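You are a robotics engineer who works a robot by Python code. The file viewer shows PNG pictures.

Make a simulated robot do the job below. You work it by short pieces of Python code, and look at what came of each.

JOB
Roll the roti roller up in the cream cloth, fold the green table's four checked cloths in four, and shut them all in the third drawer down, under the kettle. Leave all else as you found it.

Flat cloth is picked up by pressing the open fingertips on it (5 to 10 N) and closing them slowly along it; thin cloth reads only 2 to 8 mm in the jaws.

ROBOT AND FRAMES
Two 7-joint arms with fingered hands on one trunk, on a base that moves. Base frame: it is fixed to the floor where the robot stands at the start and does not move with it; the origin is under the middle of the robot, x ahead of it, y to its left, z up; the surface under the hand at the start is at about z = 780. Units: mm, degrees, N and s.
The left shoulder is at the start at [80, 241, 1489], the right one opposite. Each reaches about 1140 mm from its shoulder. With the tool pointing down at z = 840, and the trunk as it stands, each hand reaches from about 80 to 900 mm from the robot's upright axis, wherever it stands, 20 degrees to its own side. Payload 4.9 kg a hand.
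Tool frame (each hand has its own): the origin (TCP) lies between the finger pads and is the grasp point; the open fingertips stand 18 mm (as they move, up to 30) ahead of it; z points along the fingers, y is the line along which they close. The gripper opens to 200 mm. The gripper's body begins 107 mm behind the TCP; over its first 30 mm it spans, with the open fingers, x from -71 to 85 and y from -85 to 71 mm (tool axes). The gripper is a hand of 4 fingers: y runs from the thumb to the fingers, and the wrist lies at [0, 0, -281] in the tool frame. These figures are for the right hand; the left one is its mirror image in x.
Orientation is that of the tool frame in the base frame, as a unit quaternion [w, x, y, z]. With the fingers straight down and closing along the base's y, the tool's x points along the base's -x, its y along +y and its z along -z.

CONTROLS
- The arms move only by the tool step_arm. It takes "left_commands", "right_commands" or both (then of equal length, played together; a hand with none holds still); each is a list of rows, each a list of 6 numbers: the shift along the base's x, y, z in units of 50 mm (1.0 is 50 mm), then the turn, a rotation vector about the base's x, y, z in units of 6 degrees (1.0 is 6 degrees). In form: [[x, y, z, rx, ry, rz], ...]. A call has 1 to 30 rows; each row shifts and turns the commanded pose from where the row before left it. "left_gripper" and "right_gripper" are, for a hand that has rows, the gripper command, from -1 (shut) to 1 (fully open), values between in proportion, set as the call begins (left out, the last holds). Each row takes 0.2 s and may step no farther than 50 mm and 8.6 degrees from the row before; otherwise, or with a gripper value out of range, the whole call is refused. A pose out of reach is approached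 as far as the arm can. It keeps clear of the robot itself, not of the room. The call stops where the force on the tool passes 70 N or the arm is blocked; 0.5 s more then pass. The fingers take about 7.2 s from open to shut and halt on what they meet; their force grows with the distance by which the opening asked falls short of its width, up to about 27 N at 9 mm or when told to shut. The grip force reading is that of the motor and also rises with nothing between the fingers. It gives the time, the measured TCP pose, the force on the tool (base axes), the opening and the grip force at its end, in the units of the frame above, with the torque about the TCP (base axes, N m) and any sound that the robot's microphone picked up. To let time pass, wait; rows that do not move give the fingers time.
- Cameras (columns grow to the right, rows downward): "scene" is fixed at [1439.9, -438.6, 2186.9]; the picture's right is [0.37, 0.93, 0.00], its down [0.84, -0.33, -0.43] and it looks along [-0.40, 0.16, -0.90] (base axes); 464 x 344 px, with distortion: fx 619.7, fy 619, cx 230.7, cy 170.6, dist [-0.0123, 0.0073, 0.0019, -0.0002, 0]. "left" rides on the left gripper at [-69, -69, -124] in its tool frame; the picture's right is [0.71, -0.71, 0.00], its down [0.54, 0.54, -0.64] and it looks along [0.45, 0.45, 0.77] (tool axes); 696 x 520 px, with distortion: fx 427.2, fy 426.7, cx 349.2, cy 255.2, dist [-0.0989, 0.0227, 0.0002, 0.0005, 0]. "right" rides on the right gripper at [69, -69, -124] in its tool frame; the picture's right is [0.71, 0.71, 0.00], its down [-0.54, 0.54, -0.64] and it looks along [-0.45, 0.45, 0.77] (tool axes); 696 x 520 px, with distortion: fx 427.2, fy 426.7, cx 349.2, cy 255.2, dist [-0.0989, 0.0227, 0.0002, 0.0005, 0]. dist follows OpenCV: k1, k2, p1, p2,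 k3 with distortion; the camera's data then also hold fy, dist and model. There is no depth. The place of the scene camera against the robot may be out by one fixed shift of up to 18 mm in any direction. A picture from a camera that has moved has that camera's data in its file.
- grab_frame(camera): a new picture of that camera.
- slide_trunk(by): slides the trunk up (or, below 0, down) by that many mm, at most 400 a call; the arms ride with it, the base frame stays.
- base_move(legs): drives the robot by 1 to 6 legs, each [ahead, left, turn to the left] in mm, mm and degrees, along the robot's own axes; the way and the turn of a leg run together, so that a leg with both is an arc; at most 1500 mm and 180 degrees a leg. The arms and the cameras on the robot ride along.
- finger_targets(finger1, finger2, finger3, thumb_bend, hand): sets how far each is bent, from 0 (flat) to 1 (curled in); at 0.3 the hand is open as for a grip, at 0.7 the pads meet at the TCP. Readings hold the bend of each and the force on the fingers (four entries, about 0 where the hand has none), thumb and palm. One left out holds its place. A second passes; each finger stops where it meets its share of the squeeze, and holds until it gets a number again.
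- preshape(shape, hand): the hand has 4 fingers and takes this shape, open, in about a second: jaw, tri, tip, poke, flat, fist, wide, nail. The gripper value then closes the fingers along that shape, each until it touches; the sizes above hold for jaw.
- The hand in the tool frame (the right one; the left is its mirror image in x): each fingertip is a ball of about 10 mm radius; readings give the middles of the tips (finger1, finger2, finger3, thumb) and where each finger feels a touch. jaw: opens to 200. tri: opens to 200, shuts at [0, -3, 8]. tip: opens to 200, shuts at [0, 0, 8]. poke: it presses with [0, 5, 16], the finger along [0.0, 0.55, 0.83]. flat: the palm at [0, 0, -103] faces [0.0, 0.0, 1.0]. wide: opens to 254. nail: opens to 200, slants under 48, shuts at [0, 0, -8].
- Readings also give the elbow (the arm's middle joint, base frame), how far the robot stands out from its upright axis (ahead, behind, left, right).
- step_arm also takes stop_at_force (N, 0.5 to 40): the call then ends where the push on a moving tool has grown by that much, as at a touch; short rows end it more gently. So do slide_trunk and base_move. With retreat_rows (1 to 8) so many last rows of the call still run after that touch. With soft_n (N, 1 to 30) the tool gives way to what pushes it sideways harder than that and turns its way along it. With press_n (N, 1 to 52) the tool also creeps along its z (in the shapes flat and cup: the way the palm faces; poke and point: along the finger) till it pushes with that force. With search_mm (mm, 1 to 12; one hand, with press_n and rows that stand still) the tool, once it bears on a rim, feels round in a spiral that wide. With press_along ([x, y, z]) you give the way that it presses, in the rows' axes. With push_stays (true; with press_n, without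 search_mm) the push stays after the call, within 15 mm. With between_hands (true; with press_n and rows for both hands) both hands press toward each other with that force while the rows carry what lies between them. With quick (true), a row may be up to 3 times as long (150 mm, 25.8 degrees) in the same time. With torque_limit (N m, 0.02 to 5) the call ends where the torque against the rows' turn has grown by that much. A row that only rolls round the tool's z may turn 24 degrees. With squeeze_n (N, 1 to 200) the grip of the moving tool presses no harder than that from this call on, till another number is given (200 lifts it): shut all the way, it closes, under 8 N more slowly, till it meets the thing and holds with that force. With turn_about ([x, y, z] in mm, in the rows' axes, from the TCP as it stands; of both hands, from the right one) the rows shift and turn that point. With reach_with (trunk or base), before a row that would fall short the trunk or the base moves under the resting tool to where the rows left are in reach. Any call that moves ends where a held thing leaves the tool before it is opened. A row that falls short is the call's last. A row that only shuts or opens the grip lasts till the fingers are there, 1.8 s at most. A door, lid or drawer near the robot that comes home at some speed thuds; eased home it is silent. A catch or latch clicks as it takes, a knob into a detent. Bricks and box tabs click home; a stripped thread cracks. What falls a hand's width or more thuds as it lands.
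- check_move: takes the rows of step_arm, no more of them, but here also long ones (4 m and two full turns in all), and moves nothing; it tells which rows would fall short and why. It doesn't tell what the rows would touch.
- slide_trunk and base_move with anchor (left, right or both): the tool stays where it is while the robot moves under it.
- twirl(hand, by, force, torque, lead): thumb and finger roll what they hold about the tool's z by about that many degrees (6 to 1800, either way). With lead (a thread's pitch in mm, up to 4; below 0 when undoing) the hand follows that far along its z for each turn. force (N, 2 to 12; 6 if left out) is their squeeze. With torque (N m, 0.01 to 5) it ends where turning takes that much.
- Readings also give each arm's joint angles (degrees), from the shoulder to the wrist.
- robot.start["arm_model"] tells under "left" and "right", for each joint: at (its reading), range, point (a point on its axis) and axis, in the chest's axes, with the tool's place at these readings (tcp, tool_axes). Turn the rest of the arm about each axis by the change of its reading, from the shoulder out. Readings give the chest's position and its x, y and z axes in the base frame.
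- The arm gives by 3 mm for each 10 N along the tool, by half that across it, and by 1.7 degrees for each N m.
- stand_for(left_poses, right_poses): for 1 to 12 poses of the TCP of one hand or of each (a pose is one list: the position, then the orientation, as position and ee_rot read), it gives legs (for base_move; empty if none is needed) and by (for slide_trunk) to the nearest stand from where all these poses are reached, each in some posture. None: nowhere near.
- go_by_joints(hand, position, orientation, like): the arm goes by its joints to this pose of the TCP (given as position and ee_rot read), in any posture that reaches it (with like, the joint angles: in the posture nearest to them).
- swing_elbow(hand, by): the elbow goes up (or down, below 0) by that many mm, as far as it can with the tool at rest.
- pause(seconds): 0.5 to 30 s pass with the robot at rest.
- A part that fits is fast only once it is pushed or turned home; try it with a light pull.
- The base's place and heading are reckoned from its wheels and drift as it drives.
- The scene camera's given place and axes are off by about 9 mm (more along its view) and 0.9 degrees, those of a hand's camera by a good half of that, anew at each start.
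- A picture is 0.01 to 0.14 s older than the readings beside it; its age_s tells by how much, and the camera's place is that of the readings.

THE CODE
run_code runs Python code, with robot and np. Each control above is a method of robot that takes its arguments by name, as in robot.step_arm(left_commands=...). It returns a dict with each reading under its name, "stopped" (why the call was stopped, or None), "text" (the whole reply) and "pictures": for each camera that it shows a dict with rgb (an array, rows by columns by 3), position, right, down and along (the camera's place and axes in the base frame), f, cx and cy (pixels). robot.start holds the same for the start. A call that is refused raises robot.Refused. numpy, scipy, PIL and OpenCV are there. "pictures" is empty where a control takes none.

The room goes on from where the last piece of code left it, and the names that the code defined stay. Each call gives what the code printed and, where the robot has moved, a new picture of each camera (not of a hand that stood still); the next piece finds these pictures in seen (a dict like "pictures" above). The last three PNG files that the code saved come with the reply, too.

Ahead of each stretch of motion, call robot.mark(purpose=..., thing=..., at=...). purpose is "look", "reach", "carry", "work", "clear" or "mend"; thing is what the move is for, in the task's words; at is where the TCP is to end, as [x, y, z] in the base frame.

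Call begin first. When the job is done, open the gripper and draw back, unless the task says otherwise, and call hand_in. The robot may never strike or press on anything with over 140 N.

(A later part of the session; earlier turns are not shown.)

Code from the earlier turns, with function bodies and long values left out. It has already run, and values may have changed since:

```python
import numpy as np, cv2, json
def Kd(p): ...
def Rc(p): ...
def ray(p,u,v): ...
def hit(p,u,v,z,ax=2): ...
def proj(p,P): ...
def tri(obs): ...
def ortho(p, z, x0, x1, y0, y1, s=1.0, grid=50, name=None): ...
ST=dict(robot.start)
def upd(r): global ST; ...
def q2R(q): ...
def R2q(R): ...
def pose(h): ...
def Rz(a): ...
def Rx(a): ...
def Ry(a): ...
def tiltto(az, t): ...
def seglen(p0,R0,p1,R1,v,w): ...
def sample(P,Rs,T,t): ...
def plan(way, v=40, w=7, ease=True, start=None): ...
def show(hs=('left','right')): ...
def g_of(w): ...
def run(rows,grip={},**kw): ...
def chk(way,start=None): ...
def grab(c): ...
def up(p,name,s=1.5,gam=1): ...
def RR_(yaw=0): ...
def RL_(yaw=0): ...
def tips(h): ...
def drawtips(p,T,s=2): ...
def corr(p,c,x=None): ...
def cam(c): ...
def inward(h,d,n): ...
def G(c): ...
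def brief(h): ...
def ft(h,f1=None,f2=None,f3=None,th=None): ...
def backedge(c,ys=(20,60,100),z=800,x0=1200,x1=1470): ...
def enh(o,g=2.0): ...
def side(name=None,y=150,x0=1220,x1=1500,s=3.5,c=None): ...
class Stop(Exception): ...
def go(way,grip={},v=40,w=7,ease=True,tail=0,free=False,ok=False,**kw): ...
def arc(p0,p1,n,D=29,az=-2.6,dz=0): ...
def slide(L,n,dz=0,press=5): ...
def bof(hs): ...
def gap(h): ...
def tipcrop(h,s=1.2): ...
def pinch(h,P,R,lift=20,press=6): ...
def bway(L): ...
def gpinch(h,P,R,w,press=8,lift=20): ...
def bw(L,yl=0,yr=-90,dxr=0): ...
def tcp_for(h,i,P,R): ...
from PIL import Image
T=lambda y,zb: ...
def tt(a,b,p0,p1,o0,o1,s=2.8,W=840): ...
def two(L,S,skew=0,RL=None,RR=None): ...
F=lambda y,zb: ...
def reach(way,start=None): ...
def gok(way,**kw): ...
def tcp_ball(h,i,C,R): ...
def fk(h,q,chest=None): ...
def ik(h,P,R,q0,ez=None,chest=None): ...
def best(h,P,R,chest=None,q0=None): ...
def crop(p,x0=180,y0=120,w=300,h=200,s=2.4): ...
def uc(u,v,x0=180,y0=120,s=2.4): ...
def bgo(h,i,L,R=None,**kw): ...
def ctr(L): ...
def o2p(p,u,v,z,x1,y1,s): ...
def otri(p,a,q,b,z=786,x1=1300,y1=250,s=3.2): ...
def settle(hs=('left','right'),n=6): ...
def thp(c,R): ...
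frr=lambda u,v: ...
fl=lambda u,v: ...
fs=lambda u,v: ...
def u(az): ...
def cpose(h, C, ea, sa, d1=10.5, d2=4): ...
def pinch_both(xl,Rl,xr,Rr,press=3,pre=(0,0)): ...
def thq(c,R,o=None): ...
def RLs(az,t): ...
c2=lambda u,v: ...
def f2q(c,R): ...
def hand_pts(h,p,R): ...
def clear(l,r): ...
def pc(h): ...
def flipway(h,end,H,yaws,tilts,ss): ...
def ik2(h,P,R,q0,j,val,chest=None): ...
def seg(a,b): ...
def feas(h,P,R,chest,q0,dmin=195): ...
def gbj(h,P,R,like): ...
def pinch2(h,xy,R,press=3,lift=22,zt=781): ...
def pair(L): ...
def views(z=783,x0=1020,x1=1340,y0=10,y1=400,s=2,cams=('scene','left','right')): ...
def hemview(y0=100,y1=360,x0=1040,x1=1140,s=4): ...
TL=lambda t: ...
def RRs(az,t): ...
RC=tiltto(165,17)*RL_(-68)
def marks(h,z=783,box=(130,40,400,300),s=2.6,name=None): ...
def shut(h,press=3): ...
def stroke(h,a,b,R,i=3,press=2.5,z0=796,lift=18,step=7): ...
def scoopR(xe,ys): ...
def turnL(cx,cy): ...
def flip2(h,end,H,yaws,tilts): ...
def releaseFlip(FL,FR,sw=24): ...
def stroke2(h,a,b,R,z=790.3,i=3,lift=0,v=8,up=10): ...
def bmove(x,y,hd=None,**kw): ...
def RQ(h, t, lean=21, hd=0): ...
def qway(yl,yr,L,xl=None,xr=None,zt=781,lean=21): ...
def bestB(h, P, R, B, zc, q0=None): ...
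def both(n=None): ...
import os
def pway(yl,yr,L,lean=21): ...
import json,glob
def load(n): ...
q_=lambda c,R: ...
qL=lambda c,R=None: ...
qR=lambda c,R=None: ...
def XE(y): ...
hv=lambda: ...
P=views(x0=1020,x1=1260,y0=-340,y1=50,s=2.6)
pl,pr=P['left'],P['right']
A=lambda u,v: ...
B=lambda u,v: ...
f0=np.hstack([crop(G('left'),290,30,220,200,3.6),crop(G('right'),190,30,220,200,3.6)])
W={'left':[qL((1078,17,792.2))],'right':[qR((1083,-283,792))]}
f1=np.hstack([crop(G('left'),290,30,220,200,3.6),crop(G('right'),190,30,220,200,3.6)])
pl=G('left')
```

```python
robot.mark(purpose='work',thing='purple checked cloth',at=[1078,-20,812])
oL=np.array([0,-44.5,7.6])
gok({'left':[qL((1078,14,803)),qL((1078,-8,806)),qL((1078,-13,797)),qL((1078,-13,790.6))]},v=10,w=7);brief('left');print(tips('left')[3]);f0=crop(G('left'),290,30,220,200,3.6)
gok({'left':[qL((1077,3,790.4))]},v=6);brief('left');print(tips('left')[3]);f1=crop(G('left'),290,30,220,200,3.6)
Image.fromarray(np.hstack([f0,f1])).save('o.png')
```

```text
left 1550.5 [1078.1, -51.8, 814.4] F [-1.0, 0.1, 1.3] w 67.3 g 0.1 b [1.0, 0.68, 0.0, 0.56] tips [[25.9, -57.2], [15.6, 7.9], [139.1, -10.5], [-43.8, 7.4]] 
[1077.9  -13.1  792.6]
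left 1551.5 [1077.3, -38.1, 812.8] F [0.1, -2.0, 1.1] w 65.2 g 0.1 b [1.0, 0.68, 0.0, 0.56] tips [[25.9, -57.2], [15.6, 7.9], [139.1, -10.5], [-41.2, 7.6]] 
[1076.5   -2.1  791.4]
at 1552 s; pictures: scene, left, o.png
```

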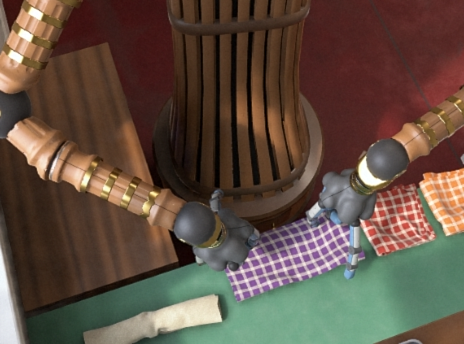

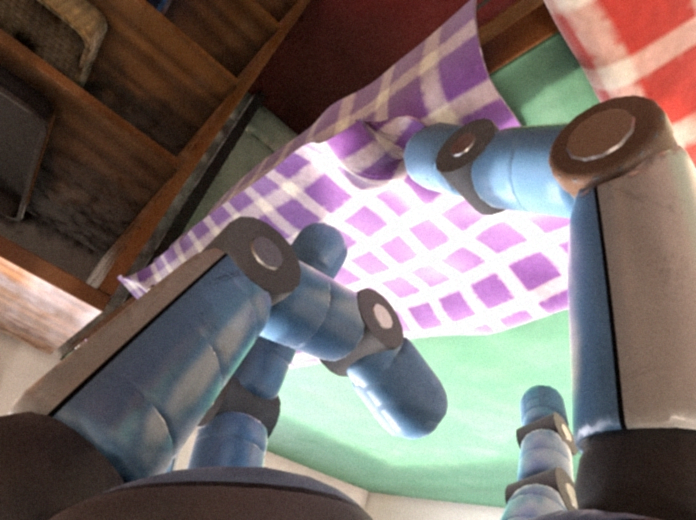

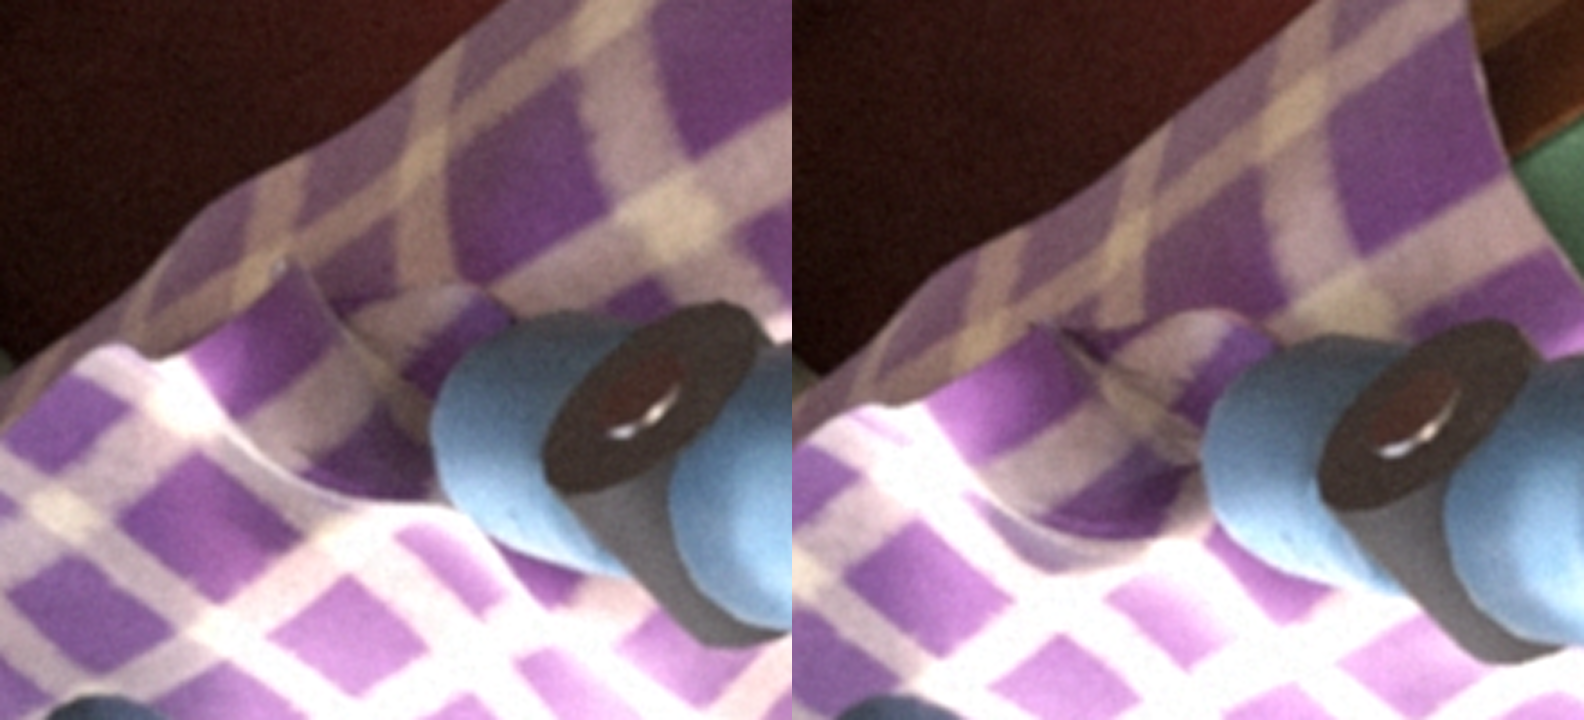

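```python
gok({'left':[qL((1076,22,790.5))]},v=6);brief('left');print(tips('left')[3]);f0=crop(G('left'),290,20,220,200,3.6)
robot.mark(purpose='clear',thing='purple checked cloth',at=[1085,-20,850])
gok({'left':[qL((1076,21,800)),qL((1095,10,835))],'right':[qR((1083,-283,801)),qR((1075,-288,818))]},v=12);f1=crop(G('left'),290,20,220,200,3.6)
Image.fromarray(np.hstack([f0,f1])).save('o.png')
P=views(z=785,x0=1020,x1=1220,y0=-330,y1=60,s=3,cams=('left','right'))
```

```text
left 1556.5 [1076.1, -16.8, 812.8] F [-0.6, -3.1, 1.3] w 64.8 g 0.1 b [1.0, 0.68, 0.0, 0.56] tips [[25.9, -57.2], [15.6, 7.9], [139.1, -10.5], [-40.1, 6.1]] 
[1076.2   18.7  793.3]
at 1558 s; pictures: scene, right, left, o.png, l.png, r.png
```

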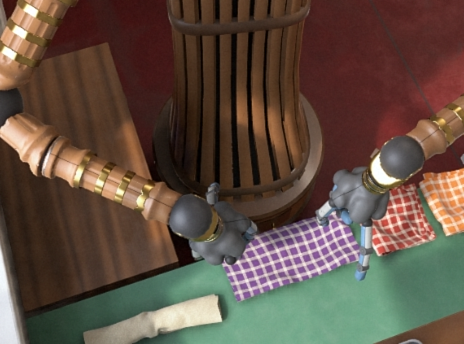

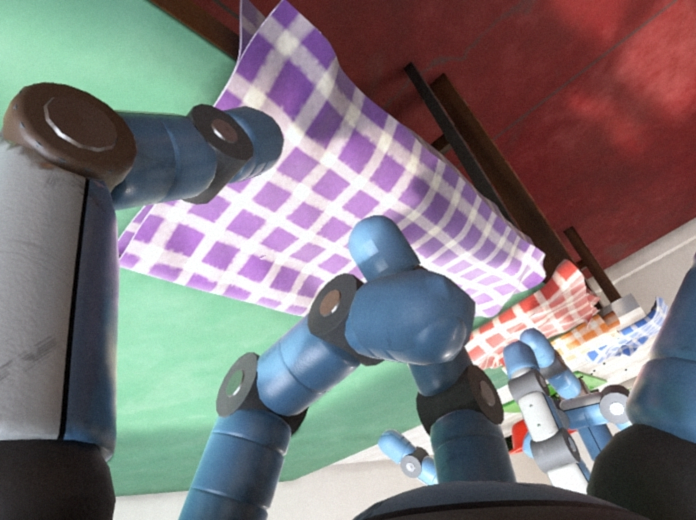

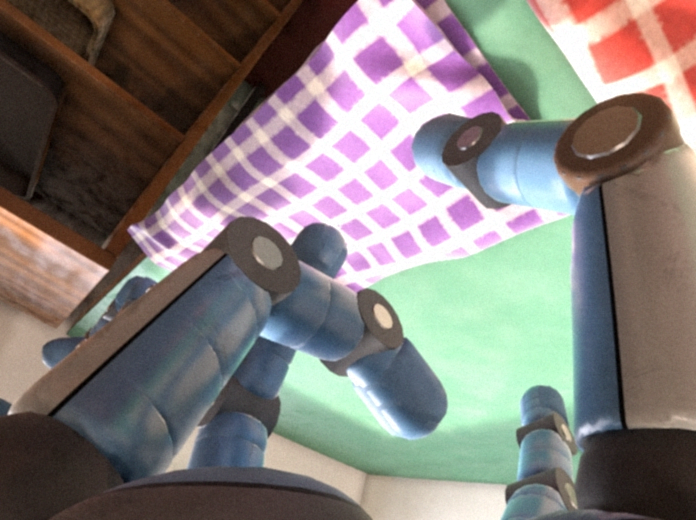

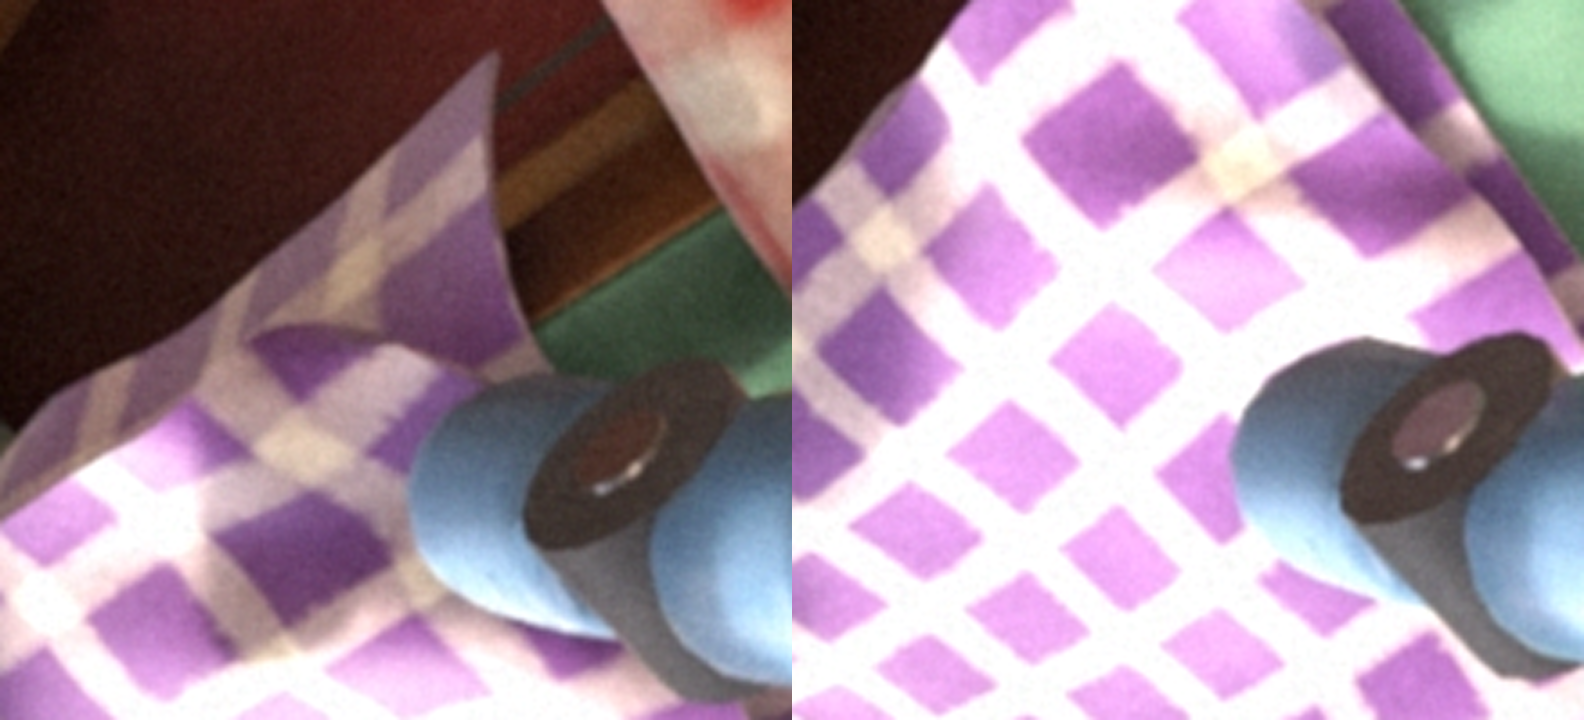

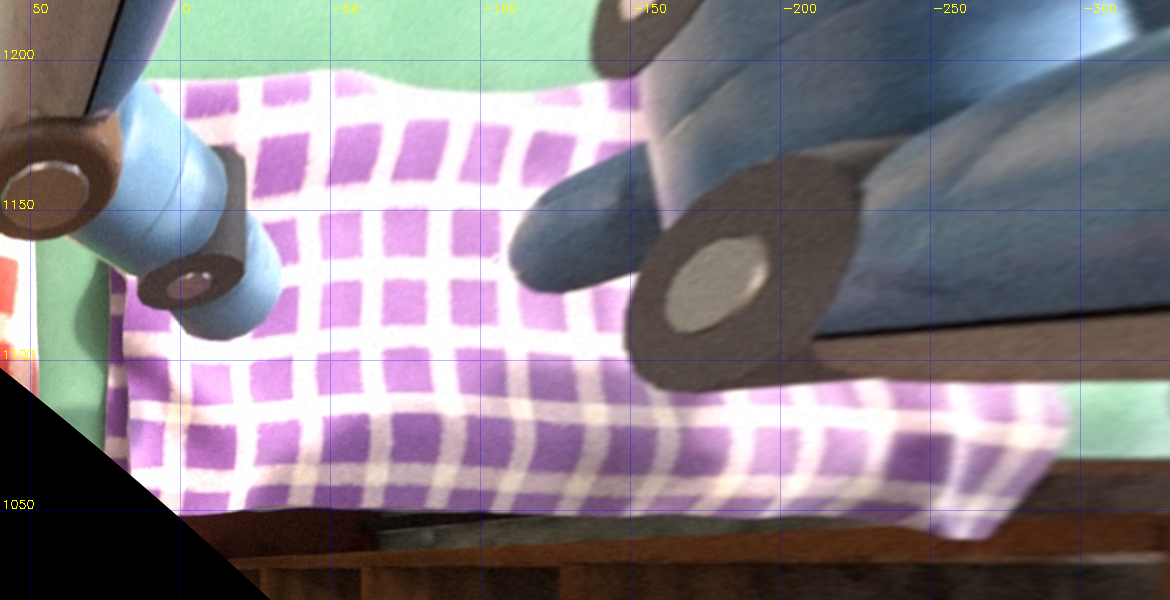

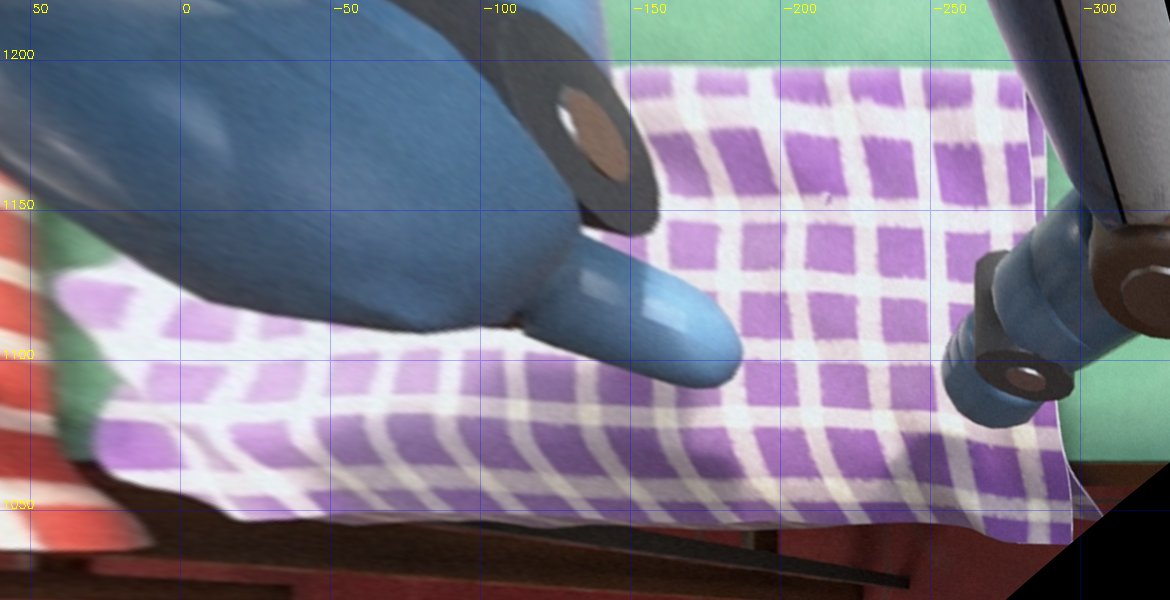

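```python
xe,ys=1066.5,-279
cx,cy=1192,-278
robot.mark(purpose='reach',thing='purple checked cloth',at=[1085,-265,800])
ft('right',None,.56,None,.625);ft('left',None,.68,None,.625)
W={'right':[thq((xe-34,ys-3,822),RRs(-55,24))],'left':[((1180,-100,880),tiltto(170,8)*RL_(-35))]}
gok(W,v=22,w=7)
W={'right':[thq((xe-48,ys-7,790),RRs(-25,42)),thq((xe-40,ys-4,759),RRs(-25,48))],
   'left':[f2q((cx+40,cy+28,855),RC),f2q((cx+24,cy-1,814),RC)]}
print([clear(a,b)[0] for a,b in zip(W['left'],W['right'])]);chk(W)
pr0=G('right');print(ST['right_elbow'])
```

```text
right 1559.6 [1074.2, -249.2, 840.3] F [-1.2, -0.7, -0.6] w 128.9 g 0.1 b [0.03, 0.59, 1.0, 0.62] tips [[140.5, -10.1], [36.9, 7.5], [25.5, -56.4], [-29.5, 8.2]] 
left 1560.8 [1095.1, -28.2, 856.2] F [-2.1, -0.8, -2.1] w 59.0 g 0.1 b [1.0, 0.68, 0.0, 0.62] tips [[25.9, -57.2], [15.6, 7.9], [139.1, -10.5], [-27.2, 7.0]] 
[164, 142]
every row is in reach
left fingertips at the last pose, as now bent (base frame): [[1230.0, -254.0, 880.0], [1216.0, -279.0, 814.0], [1259.0, -145.0, 831.0], [1179.0, -264.0, 828.0]]
right fingertips at the last pose, as now bent (base frame): [[974.0, -153.0, 790.0], [1071.0, -262.0, 811.0], [990.0, -271.0, 822.0], [1026.0, -283.0, 756.0]]
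[667.0, -629.0, 1138.0]
at 1564 s; pictures: scene, right, left
```

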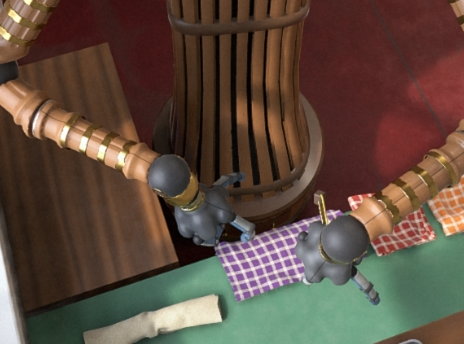

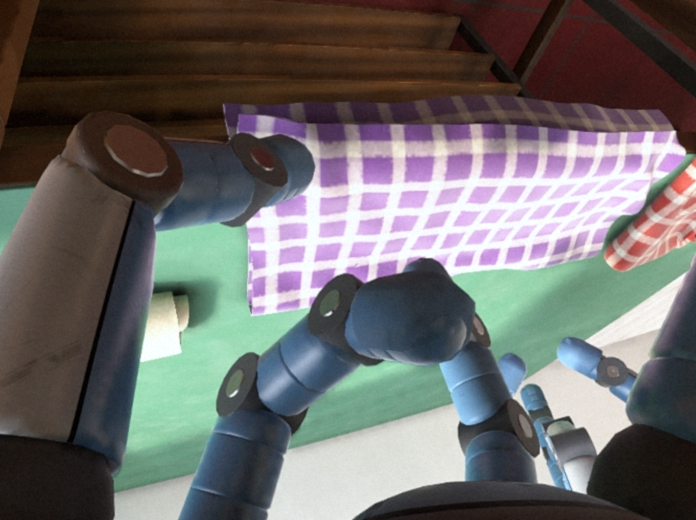

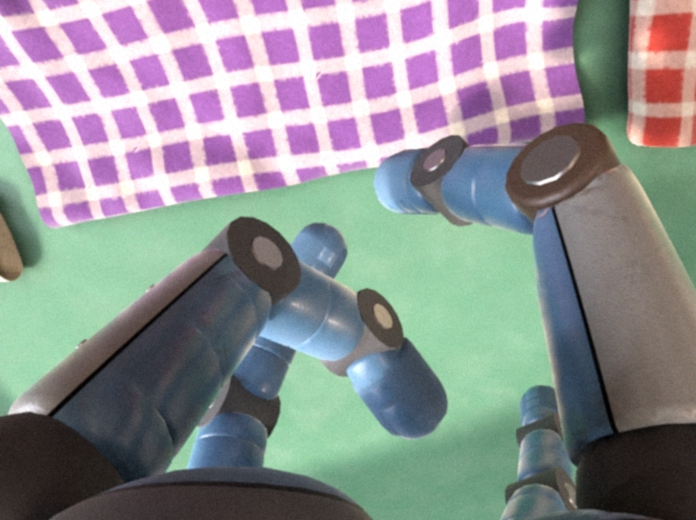

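```python
gok(W,v=20,w=7);brief('left');brief('right');print(ST['right_elbow'],ST['left_joint angles'],ST['right_joint angles'])
pl=G('left');pr=G('right')
Image.fromarray(ortho(pl,790,cx-80,cx+70,cy-70,cy+80,5,10)).save('l.png');Image.fromarray(crop(pr,200,60,s=3)).save('r.png')
```

```text
left 1566.4 [1204.6, -274.4, 825.8] F [-1.3, -1.0, -1.7] w 58.3 g 0.0 b [1.0, 0.68, 0.0, 0.63] tips [[25.9, -57.2], [15.6, 7.9], [139.1, -10.5], [-27.4, 5.8]] 
right 1566.4 [1038.6, -277.8, 784.2] F [-0.7, -0.5, 0.6] w 129.2 g 0.0 b [0.03, 0.56, 1.0, 0.62] tips [[140.5, -10.1], [44.5, 7.7], [25.5, -56.4], [-30.1, 7.5]] 
[521.0, -590.0, 1097.0] [-3.0, 62.4, -85.7, 44.5, 78.9, -85.3, 37.2] [96.2, 45.3, -142.0, 115.1, 8.2, -32.1, 24.4]
at 1566 s; pictures: scene, right, left, l.png, r.png
```

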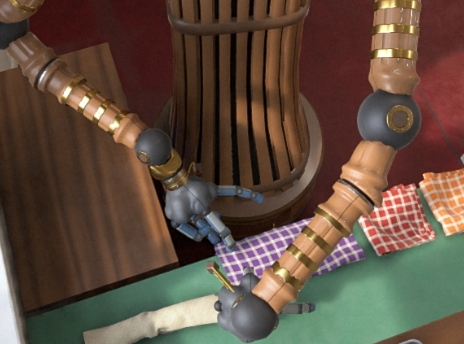

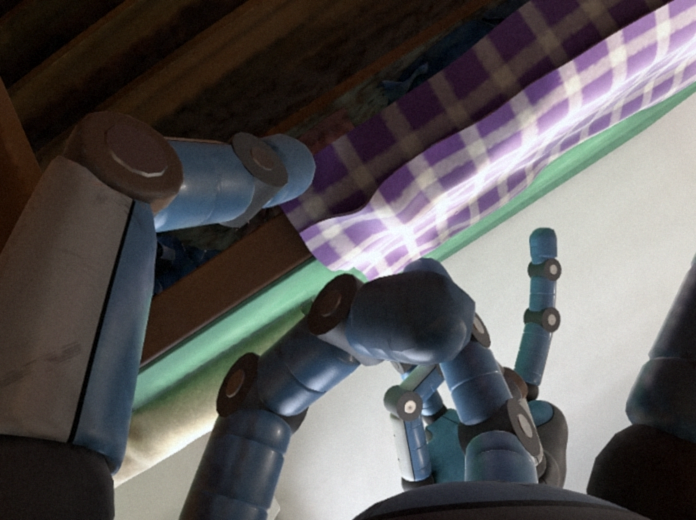

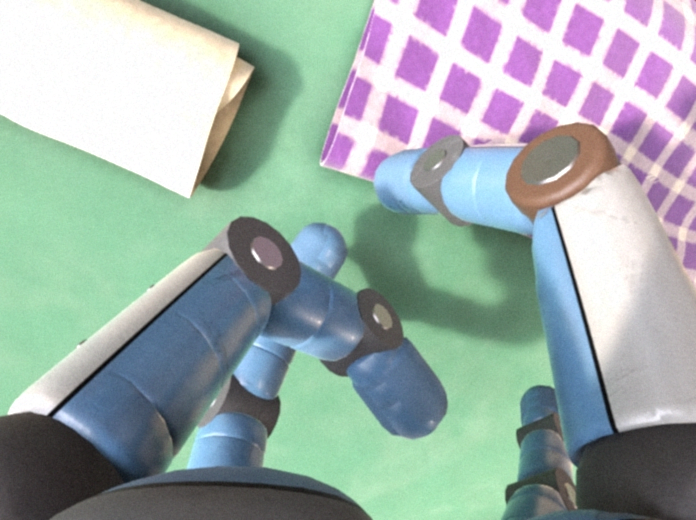

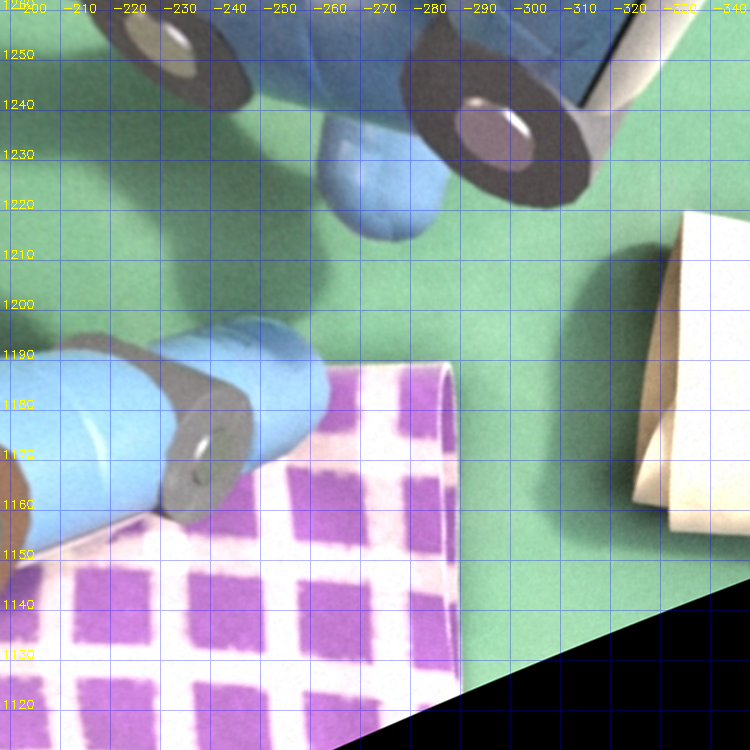

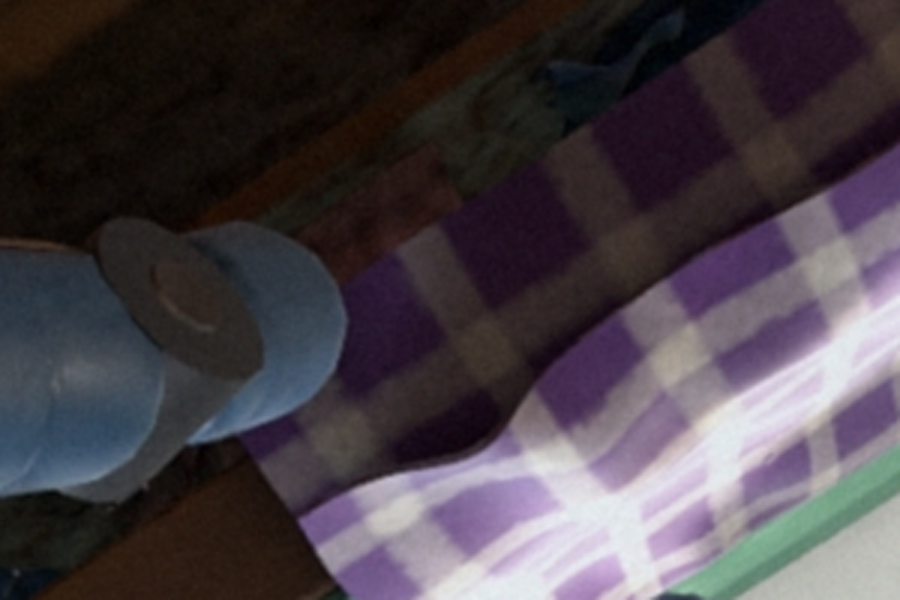

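```python
Image.fromarray(crop(pr0,205,80,170,90,7)).save('a.png')
for u0 in (249,284,318):
    print(tri([(pr,340,140),(pr0,u0,104)]))
print(tri([(pr,300,231),(pr0,238,115)]))
print(tips('right').round(1))
```

```text
(array([1061.1, -270.1,  741.5]), array([12.1, 12.1]))
(array([1059.7, -261.5,  743.1]), array([3.4, 3.4]))
(array([1052.2, -254.6,  749.7]), array([4.9, 4.9]))
(array([1042.7, -292.1,  773.1]), array([0.6, 0.6]))
[[ 973.4 -153.1  791.2]
 [1070.9 -263.   812.1]
 [ 989.8 -272.1  821.9]
 [1025.1 -283.5  756.8]]
at 1566 s; pictures: a.png
```

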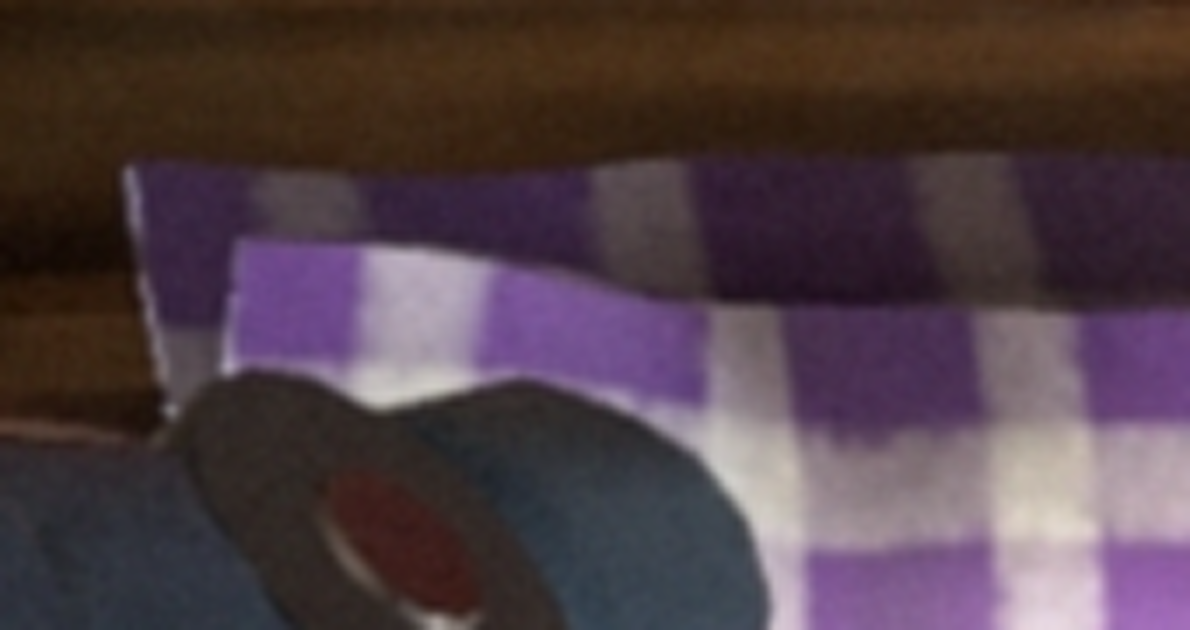

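```python
robot.mark(purpose='work',thing='purple checked cloth',at=[1185,-272,805])
cx,cy=1190,-278
fr=turnL(cx,cy)
ft('left',None,.68,None,.68);ft('left',None,.77,None,.77);print(gap('left'));fr.append(crop(G('left'),200,110))
Image.fromarray(np.hstack(fr)).resize((1800,400)).save('o.png')
```

```text
left 1568.8 [1181.0, -273.0, 804.6] F [-0.4, -0.6, -1.6] w 58.3 g 0.1 b [1.0, 0.68, 0.0, 0.63] tips [[25.9, -57.2], [15.6, 7.9], [139.1, -10.5], [-27.4, 5.8]] 
(92, (np.int64(2), np.int64(1)))
left 1571.2 [1165.8, -269.2, 806.3] F [-0.4, -0.7, 0.1] w 58.3 g 0.1 b [1.0, 0.68, 0.0, 0.63] tips [[25.9, -57.2], [15.6, 7.9], [139.1, -10.5], [-27.4, 5.8]] 
left 1572.1 [1165.8, -269.0, 806.1] F [-0.5, -0.9, -0.3] w 54.7 g 0.0 b [1.0, 0.68, 0.0, 0.69] tips [[25.9, -57.2], [15.6, 7.9], [139.1, -10.5], [-13.0, 7.0]] 
left 1573.0 [1165.7, -269.0, 806.1] F [-0.6, -0.7, -0.1] w 52.2 g 0.0 b [1.0, 0.69, 0.0, 0.71] tips [[25.9, -57.2], [13.8, 7.1], [139.1, -10.5], [-5.5, 5.5]] 
19.36646586241279
at 1573 s; pictures: scene, left, o.png
```

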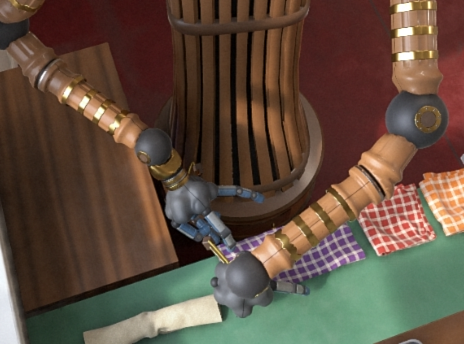

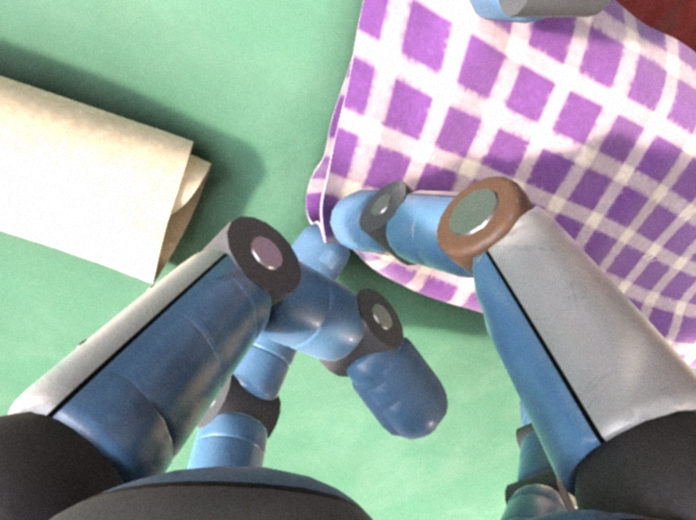

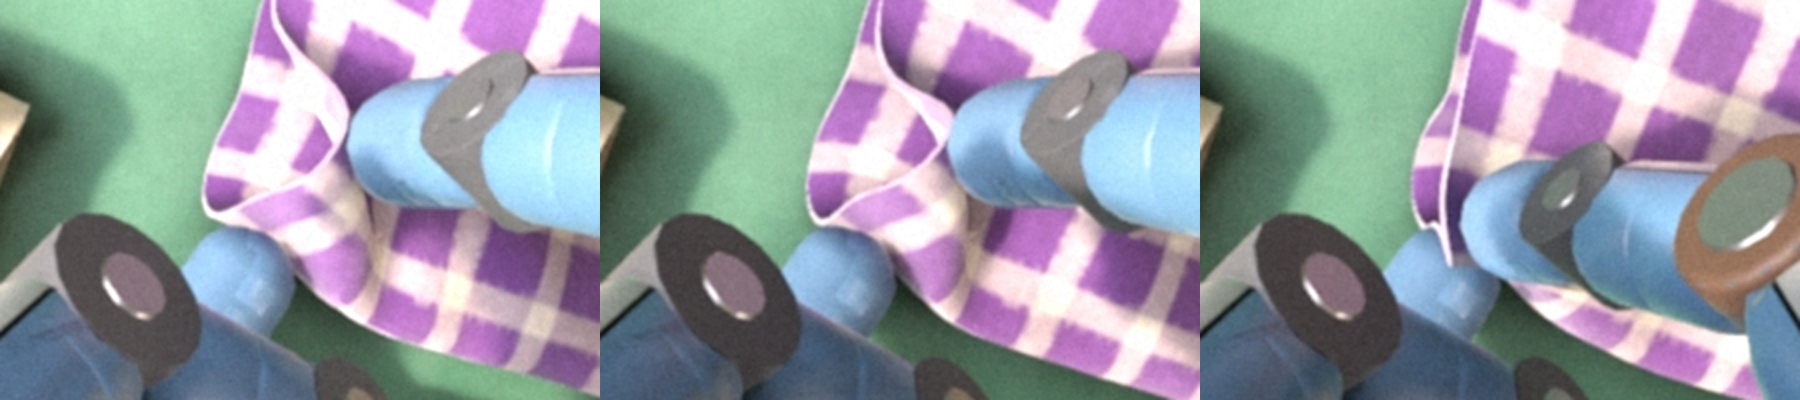

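```python
f0=crop(G('right'),200,60,s=2.6)
gok({'left':[(pose('left')[0]+[20,-2,3],None)]},v=7);print(gap('left'),pc('left'))
pr=G('right');Image.fromarray(np.hstack([f0,crop(pr,200,60,s=2.6)])).save('r.png')
```

```text
19.36646586241279 [1188.2 -272.1  801.5]
at 1574 s; pictures: scene, left, r.png
```

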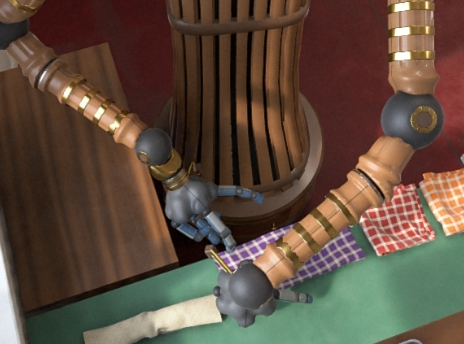

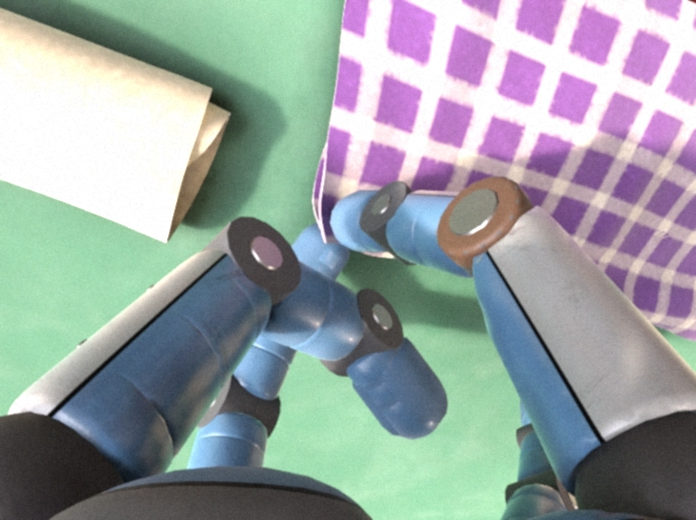

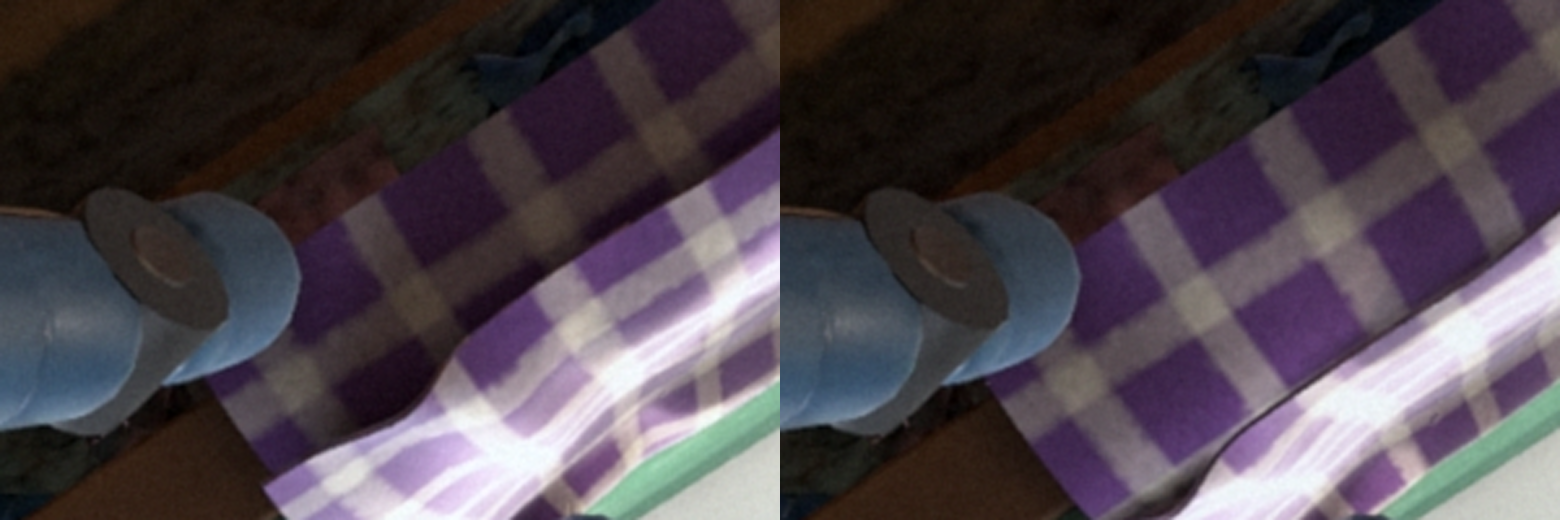

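```python
names=sorted(glob.glob('pics/*_right.json'),key=lambda s:int(os.path.basename(s).split('_')[0]))
for f in names[-26:]:
    j=json.load(open(f));print(f,np.round(j['position']),end=' | ')
print()
print(tri([(pr,340,140),(pr0,296.4,103)]))
for uv in ((200,335),(200,283),(260,250),(250,300)):
    print(uv,hit(pr,*uv,1066.5,ax=0).round(1))
Image.fromarray(cv2.resize(np.clip(pr['rgb'][100:400,100:500].astype(float)**.7*5.2,0,255).astype('u1'),None,fx=3,fy=3)).save('a.png')
```

```text
pics/2219_right.json [1378. -566.  944.] | pics/2222_right.json [1385. -575.  926.] | pics/2225_right.json [1385. -575.  926.] | pics/2229_right.json [1385. -575.  943.] | pics/2230_right.json [1385. -575.  943.] | pics/2237_right.json [1160. -326. 1319.] | pics/2238_right.json [1160. -326. 1319.] | pics/2245_right.json [1224. -322.  968.] | pics/2251_right.json [1018. -325.  944.] | pics/2252_right.json [1018. -325.  944.] | pics/2261_right.json [ 997. -321.  968.] | pics/2262_right.json [ 997. -321.  968.] | pics/2266_right.json [1012. -335.  909.] | pics/2270_right.json [1013. -351.  907.] | pics/2271_right.json [1013. -351.  907.] | pics/2279_right.json [1013. -351.  907.] | pics/2287_right.json [1006. -356.  933.] | pics/2288_right.json [1006. -356.  933.] | pics/2294_right.json [ 924. -318.  924.] | pics/2295_right.json [ 924. -318.  924.] | pics/2299_right.json [ 884. -272.  816.] | pics/2300_right.json [ 884. -272.  816.] | pics/2312_right.json [ 884. -272.  817.] | pics/2313_right.json [ 884. -272.  817.] | pics/2316_right.json [ 884. -272.  817.] | pics/2317_right.json [ 884. -272.  817.] | 
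(array([1056.6, -258.8,  745.6]), array([0.5, 0.5]))
(200, 335) [1066.5 -356.2  781.2]
(200, 283) [1066.5 -344.7  761.2]
(260, 250) [1066.5 -313.4  763.9]
(250, 300) [1066.5 -328.5  780.3]
at 1574 s; pictures: a.png
```

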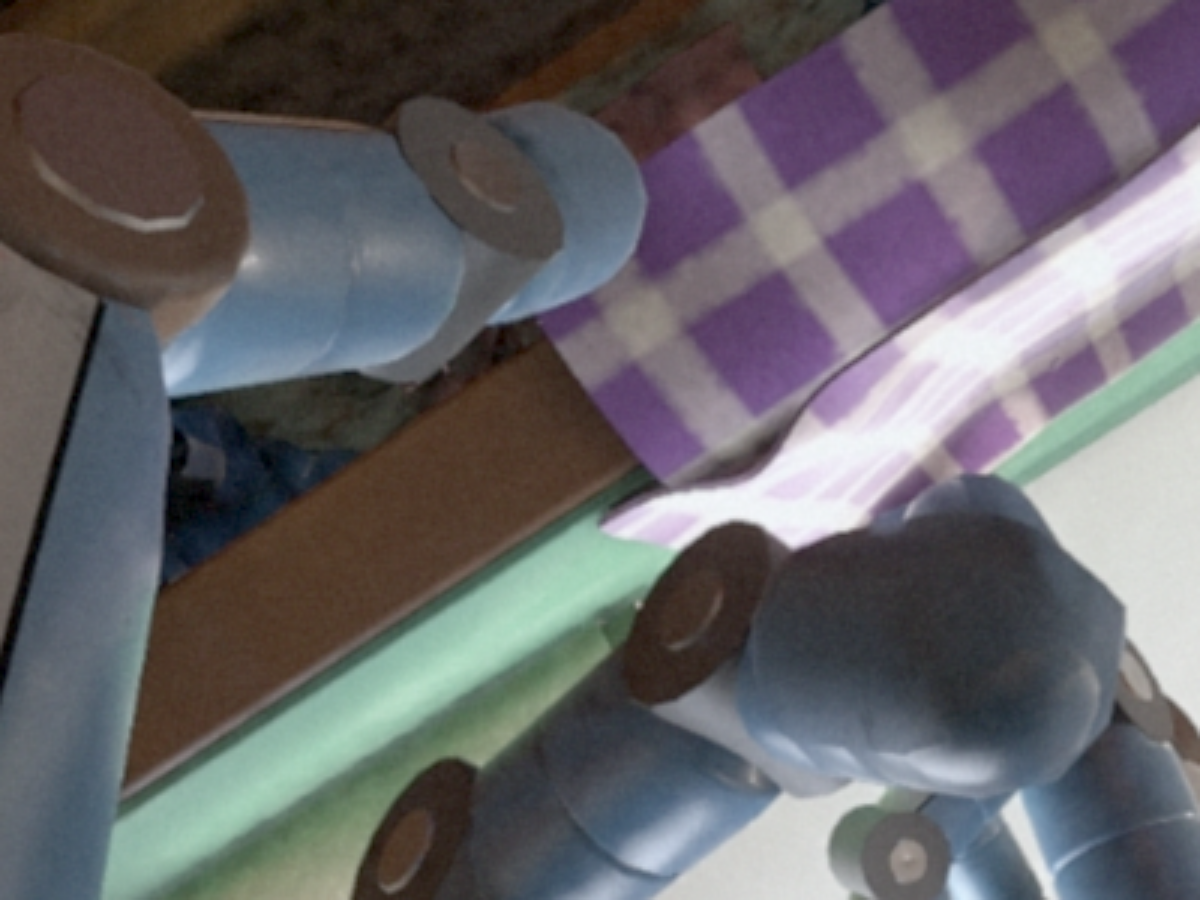

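```python
qa=load('2262_right')
print('corner',tri([(qa,293,49),(pr0,223,103)]))
print('underside',hit(pr,100+400/3,100+428/3,1066.5,ax=0).round(1))
print('side hem at stripe 1',[hit(pr,100+575/3,100+372/3,x,ax=0).round(1) for x in (1050,1055,1060)])
print('top corner',[hit(pr,100+602/3,100+525/3,z).round(1) for z in (782,785,788)])
ps=G('scene');Image.fromarray(ortho(ps,783,1020,1240,-330,60,3.4,50)).save('s.png')
```

```text
corner (array([1058.1, -295.8,  742.7]), array([0.5, 0.5]))
underside [1066.5 -322.1  754.2]
side hem at stripe 1 [array([1050. , -293.4,  767.2]), array([1055. , -294. ,  765.6]), array([1060. , -294.6,  764. ])]
top corner [array([1072.6, -304.7,  782. ]), array([1057.5, -302.1,  785. ]), array([1042.4, -299.5,  788. ])]
at 1574 s; pictures: s.png
```

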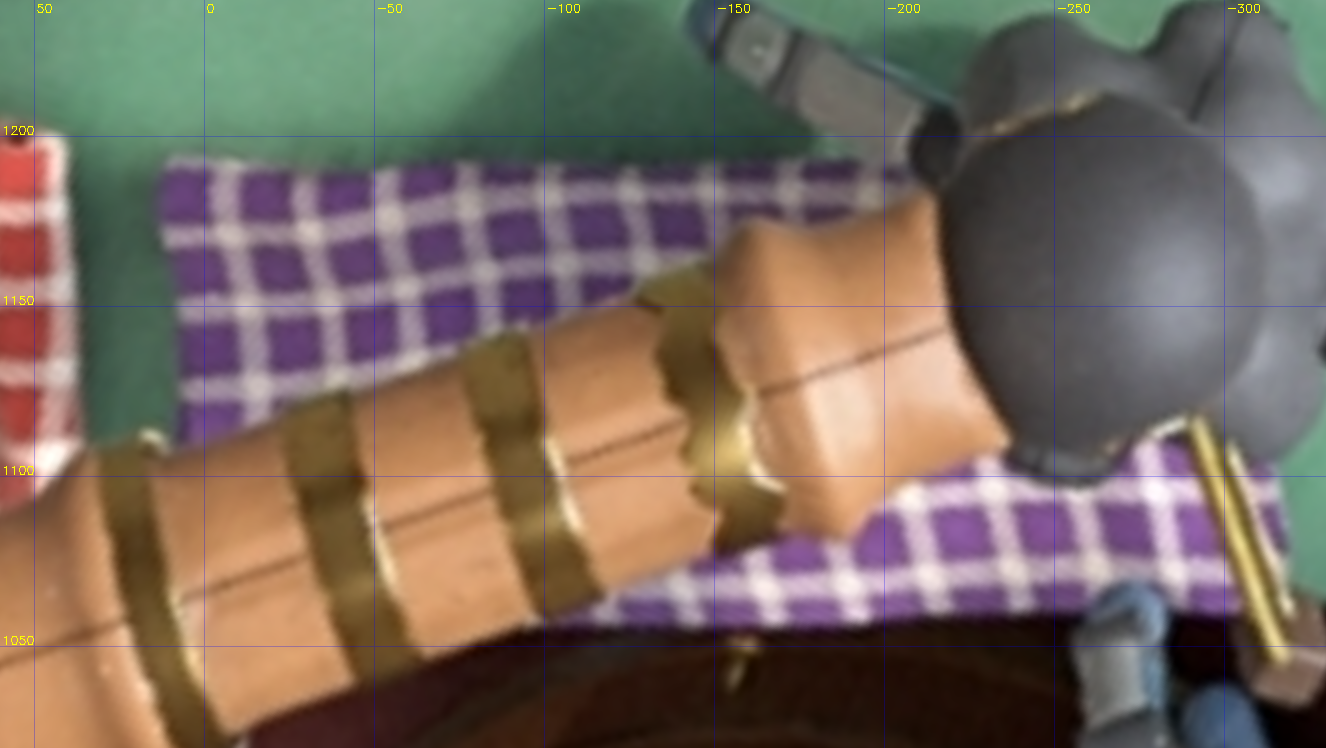

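```python
robot.mark(purpose='mend',thing='purple checked cloth',at=[1080,-25,820])
gok({'left':[(pose('left')[0]+[-6,1,-2],None)]},v=7)
ft('left',None,.68,None,.585)
p0=pose('left')[0]
W={'left':[(p0+[4,0,22],None),((1180,-200,860),tiltto(170,6)*RL_(-45)),((1105,-60,850),RL_(-10)),((1080,-24,828),RL_(0))],
   'right':[thq((xe-46,ys-6,780),RRs(-25,44)),thq((xe-38,ys-5,818),RRs(-50,28)),((1068,-260,842),tiltto(60,8)*RR_(-12)),((1079,-258,828),RR_(0))]}
print([clear(a,b)[0] for a,b in zip(W['left'],W['right'])])
gok(W,v=22,w=7);ft('right',None,.68,None,.585)
P=views(z=785,x0=1020,x1=1220,y0=-330,y1=60,s=3,cams=('left','right','scene'))
```

```text
left 1576.2 [1179.8, -270.0, 807.0] F [0.0, -1.0, -1.3] w 64.4 g 0.0 b [1.0, 0.68, 0.0, 0.58] tips [[25.9, -57.2], [14.0, 7.5], [139.1, -10.5], [-37.8, 7.0]] 
Traceback (most recent call last):
  File "code440", line 7, in <module>
    print([clear(a,b)[0] for a,b in zip(W['left'],W['right'])])
           ~~~~~^^^^^
  File "code263", line 5, in clear
    a=hand_pts('left',*l);b=hand_pts('right',*r);d=np.linalg.norm(a[:,None]-b[None],axis=2);return round(d.min()),np.unravel_index(d.argmin(),d.shape)
  File "code263", line 3, in hand_pts
    return p+R.apply(np.array([[69*m,-69,-124],[0,62,-65],[0,-62,-65],[62*m,0,-75],[-62*m,0,-75],[0,55,-120],[0,-55,-120],[55,0,-120],[-55,0,-120],[0,0,-200]]))
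             ^^^^^^^
AttributeError: 'NoneType' object has no attribute 'apply'
at 1576 s; pictures: scene, left
```

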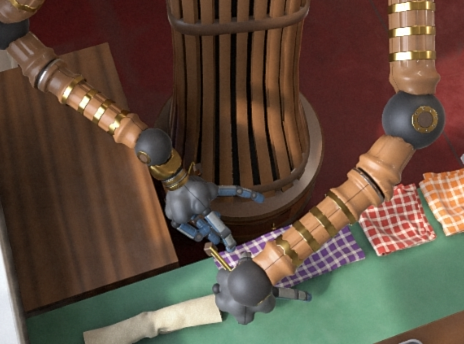

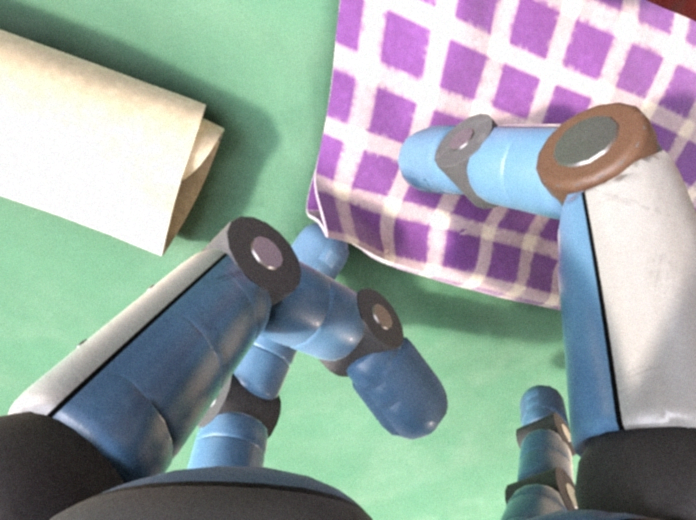

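```python
p0,R0=pose('left')
W={'left':[(p0+[14,-3,3],R0),((1196,-255,845),R0),((1160,-170,862),tiltto(170,6)*RL_(-42)),((1105,-60,850),RL_(-10)),((1080,-24,828),RL_(0))],
   'right':[thq((xe-45,ys-5,765),RRs(-25,47)),thq((xe-47,ys-6,785),RRs(-25,43)),thq((xe-38,ys-5,818),RRs(-50,28)),((1068,-260,842),tiltto(60,8)*RR_(-12)),((1079,-258,828),RR_(0))]}
print([clear(a,b)[0] for a,b in zip(W['left'],W['right'])])
gok(W,v=22,w=7);ft('right',None,.68,None,.585)
P=views(z=785,x0=1020,x1=1220,y0=-330,y1=60,s=3,cams=('left','right','scene'))
```

```text
[121, 124, 76, 95, 110]
right 1581.8 [1079.5, -257.8, 827.9] F [-1.4, 0.9, -0.1] w 131.8 g 0.1 b [0.03, 0.63, 1.0, 0.58] tips [[140.5, -10.1], [23.9, 11.3], [25.5, -56.4], [-40.2, 8.1]]
at 1582 s; pictures: scene, right, left, l.png, r.png, s.png
```

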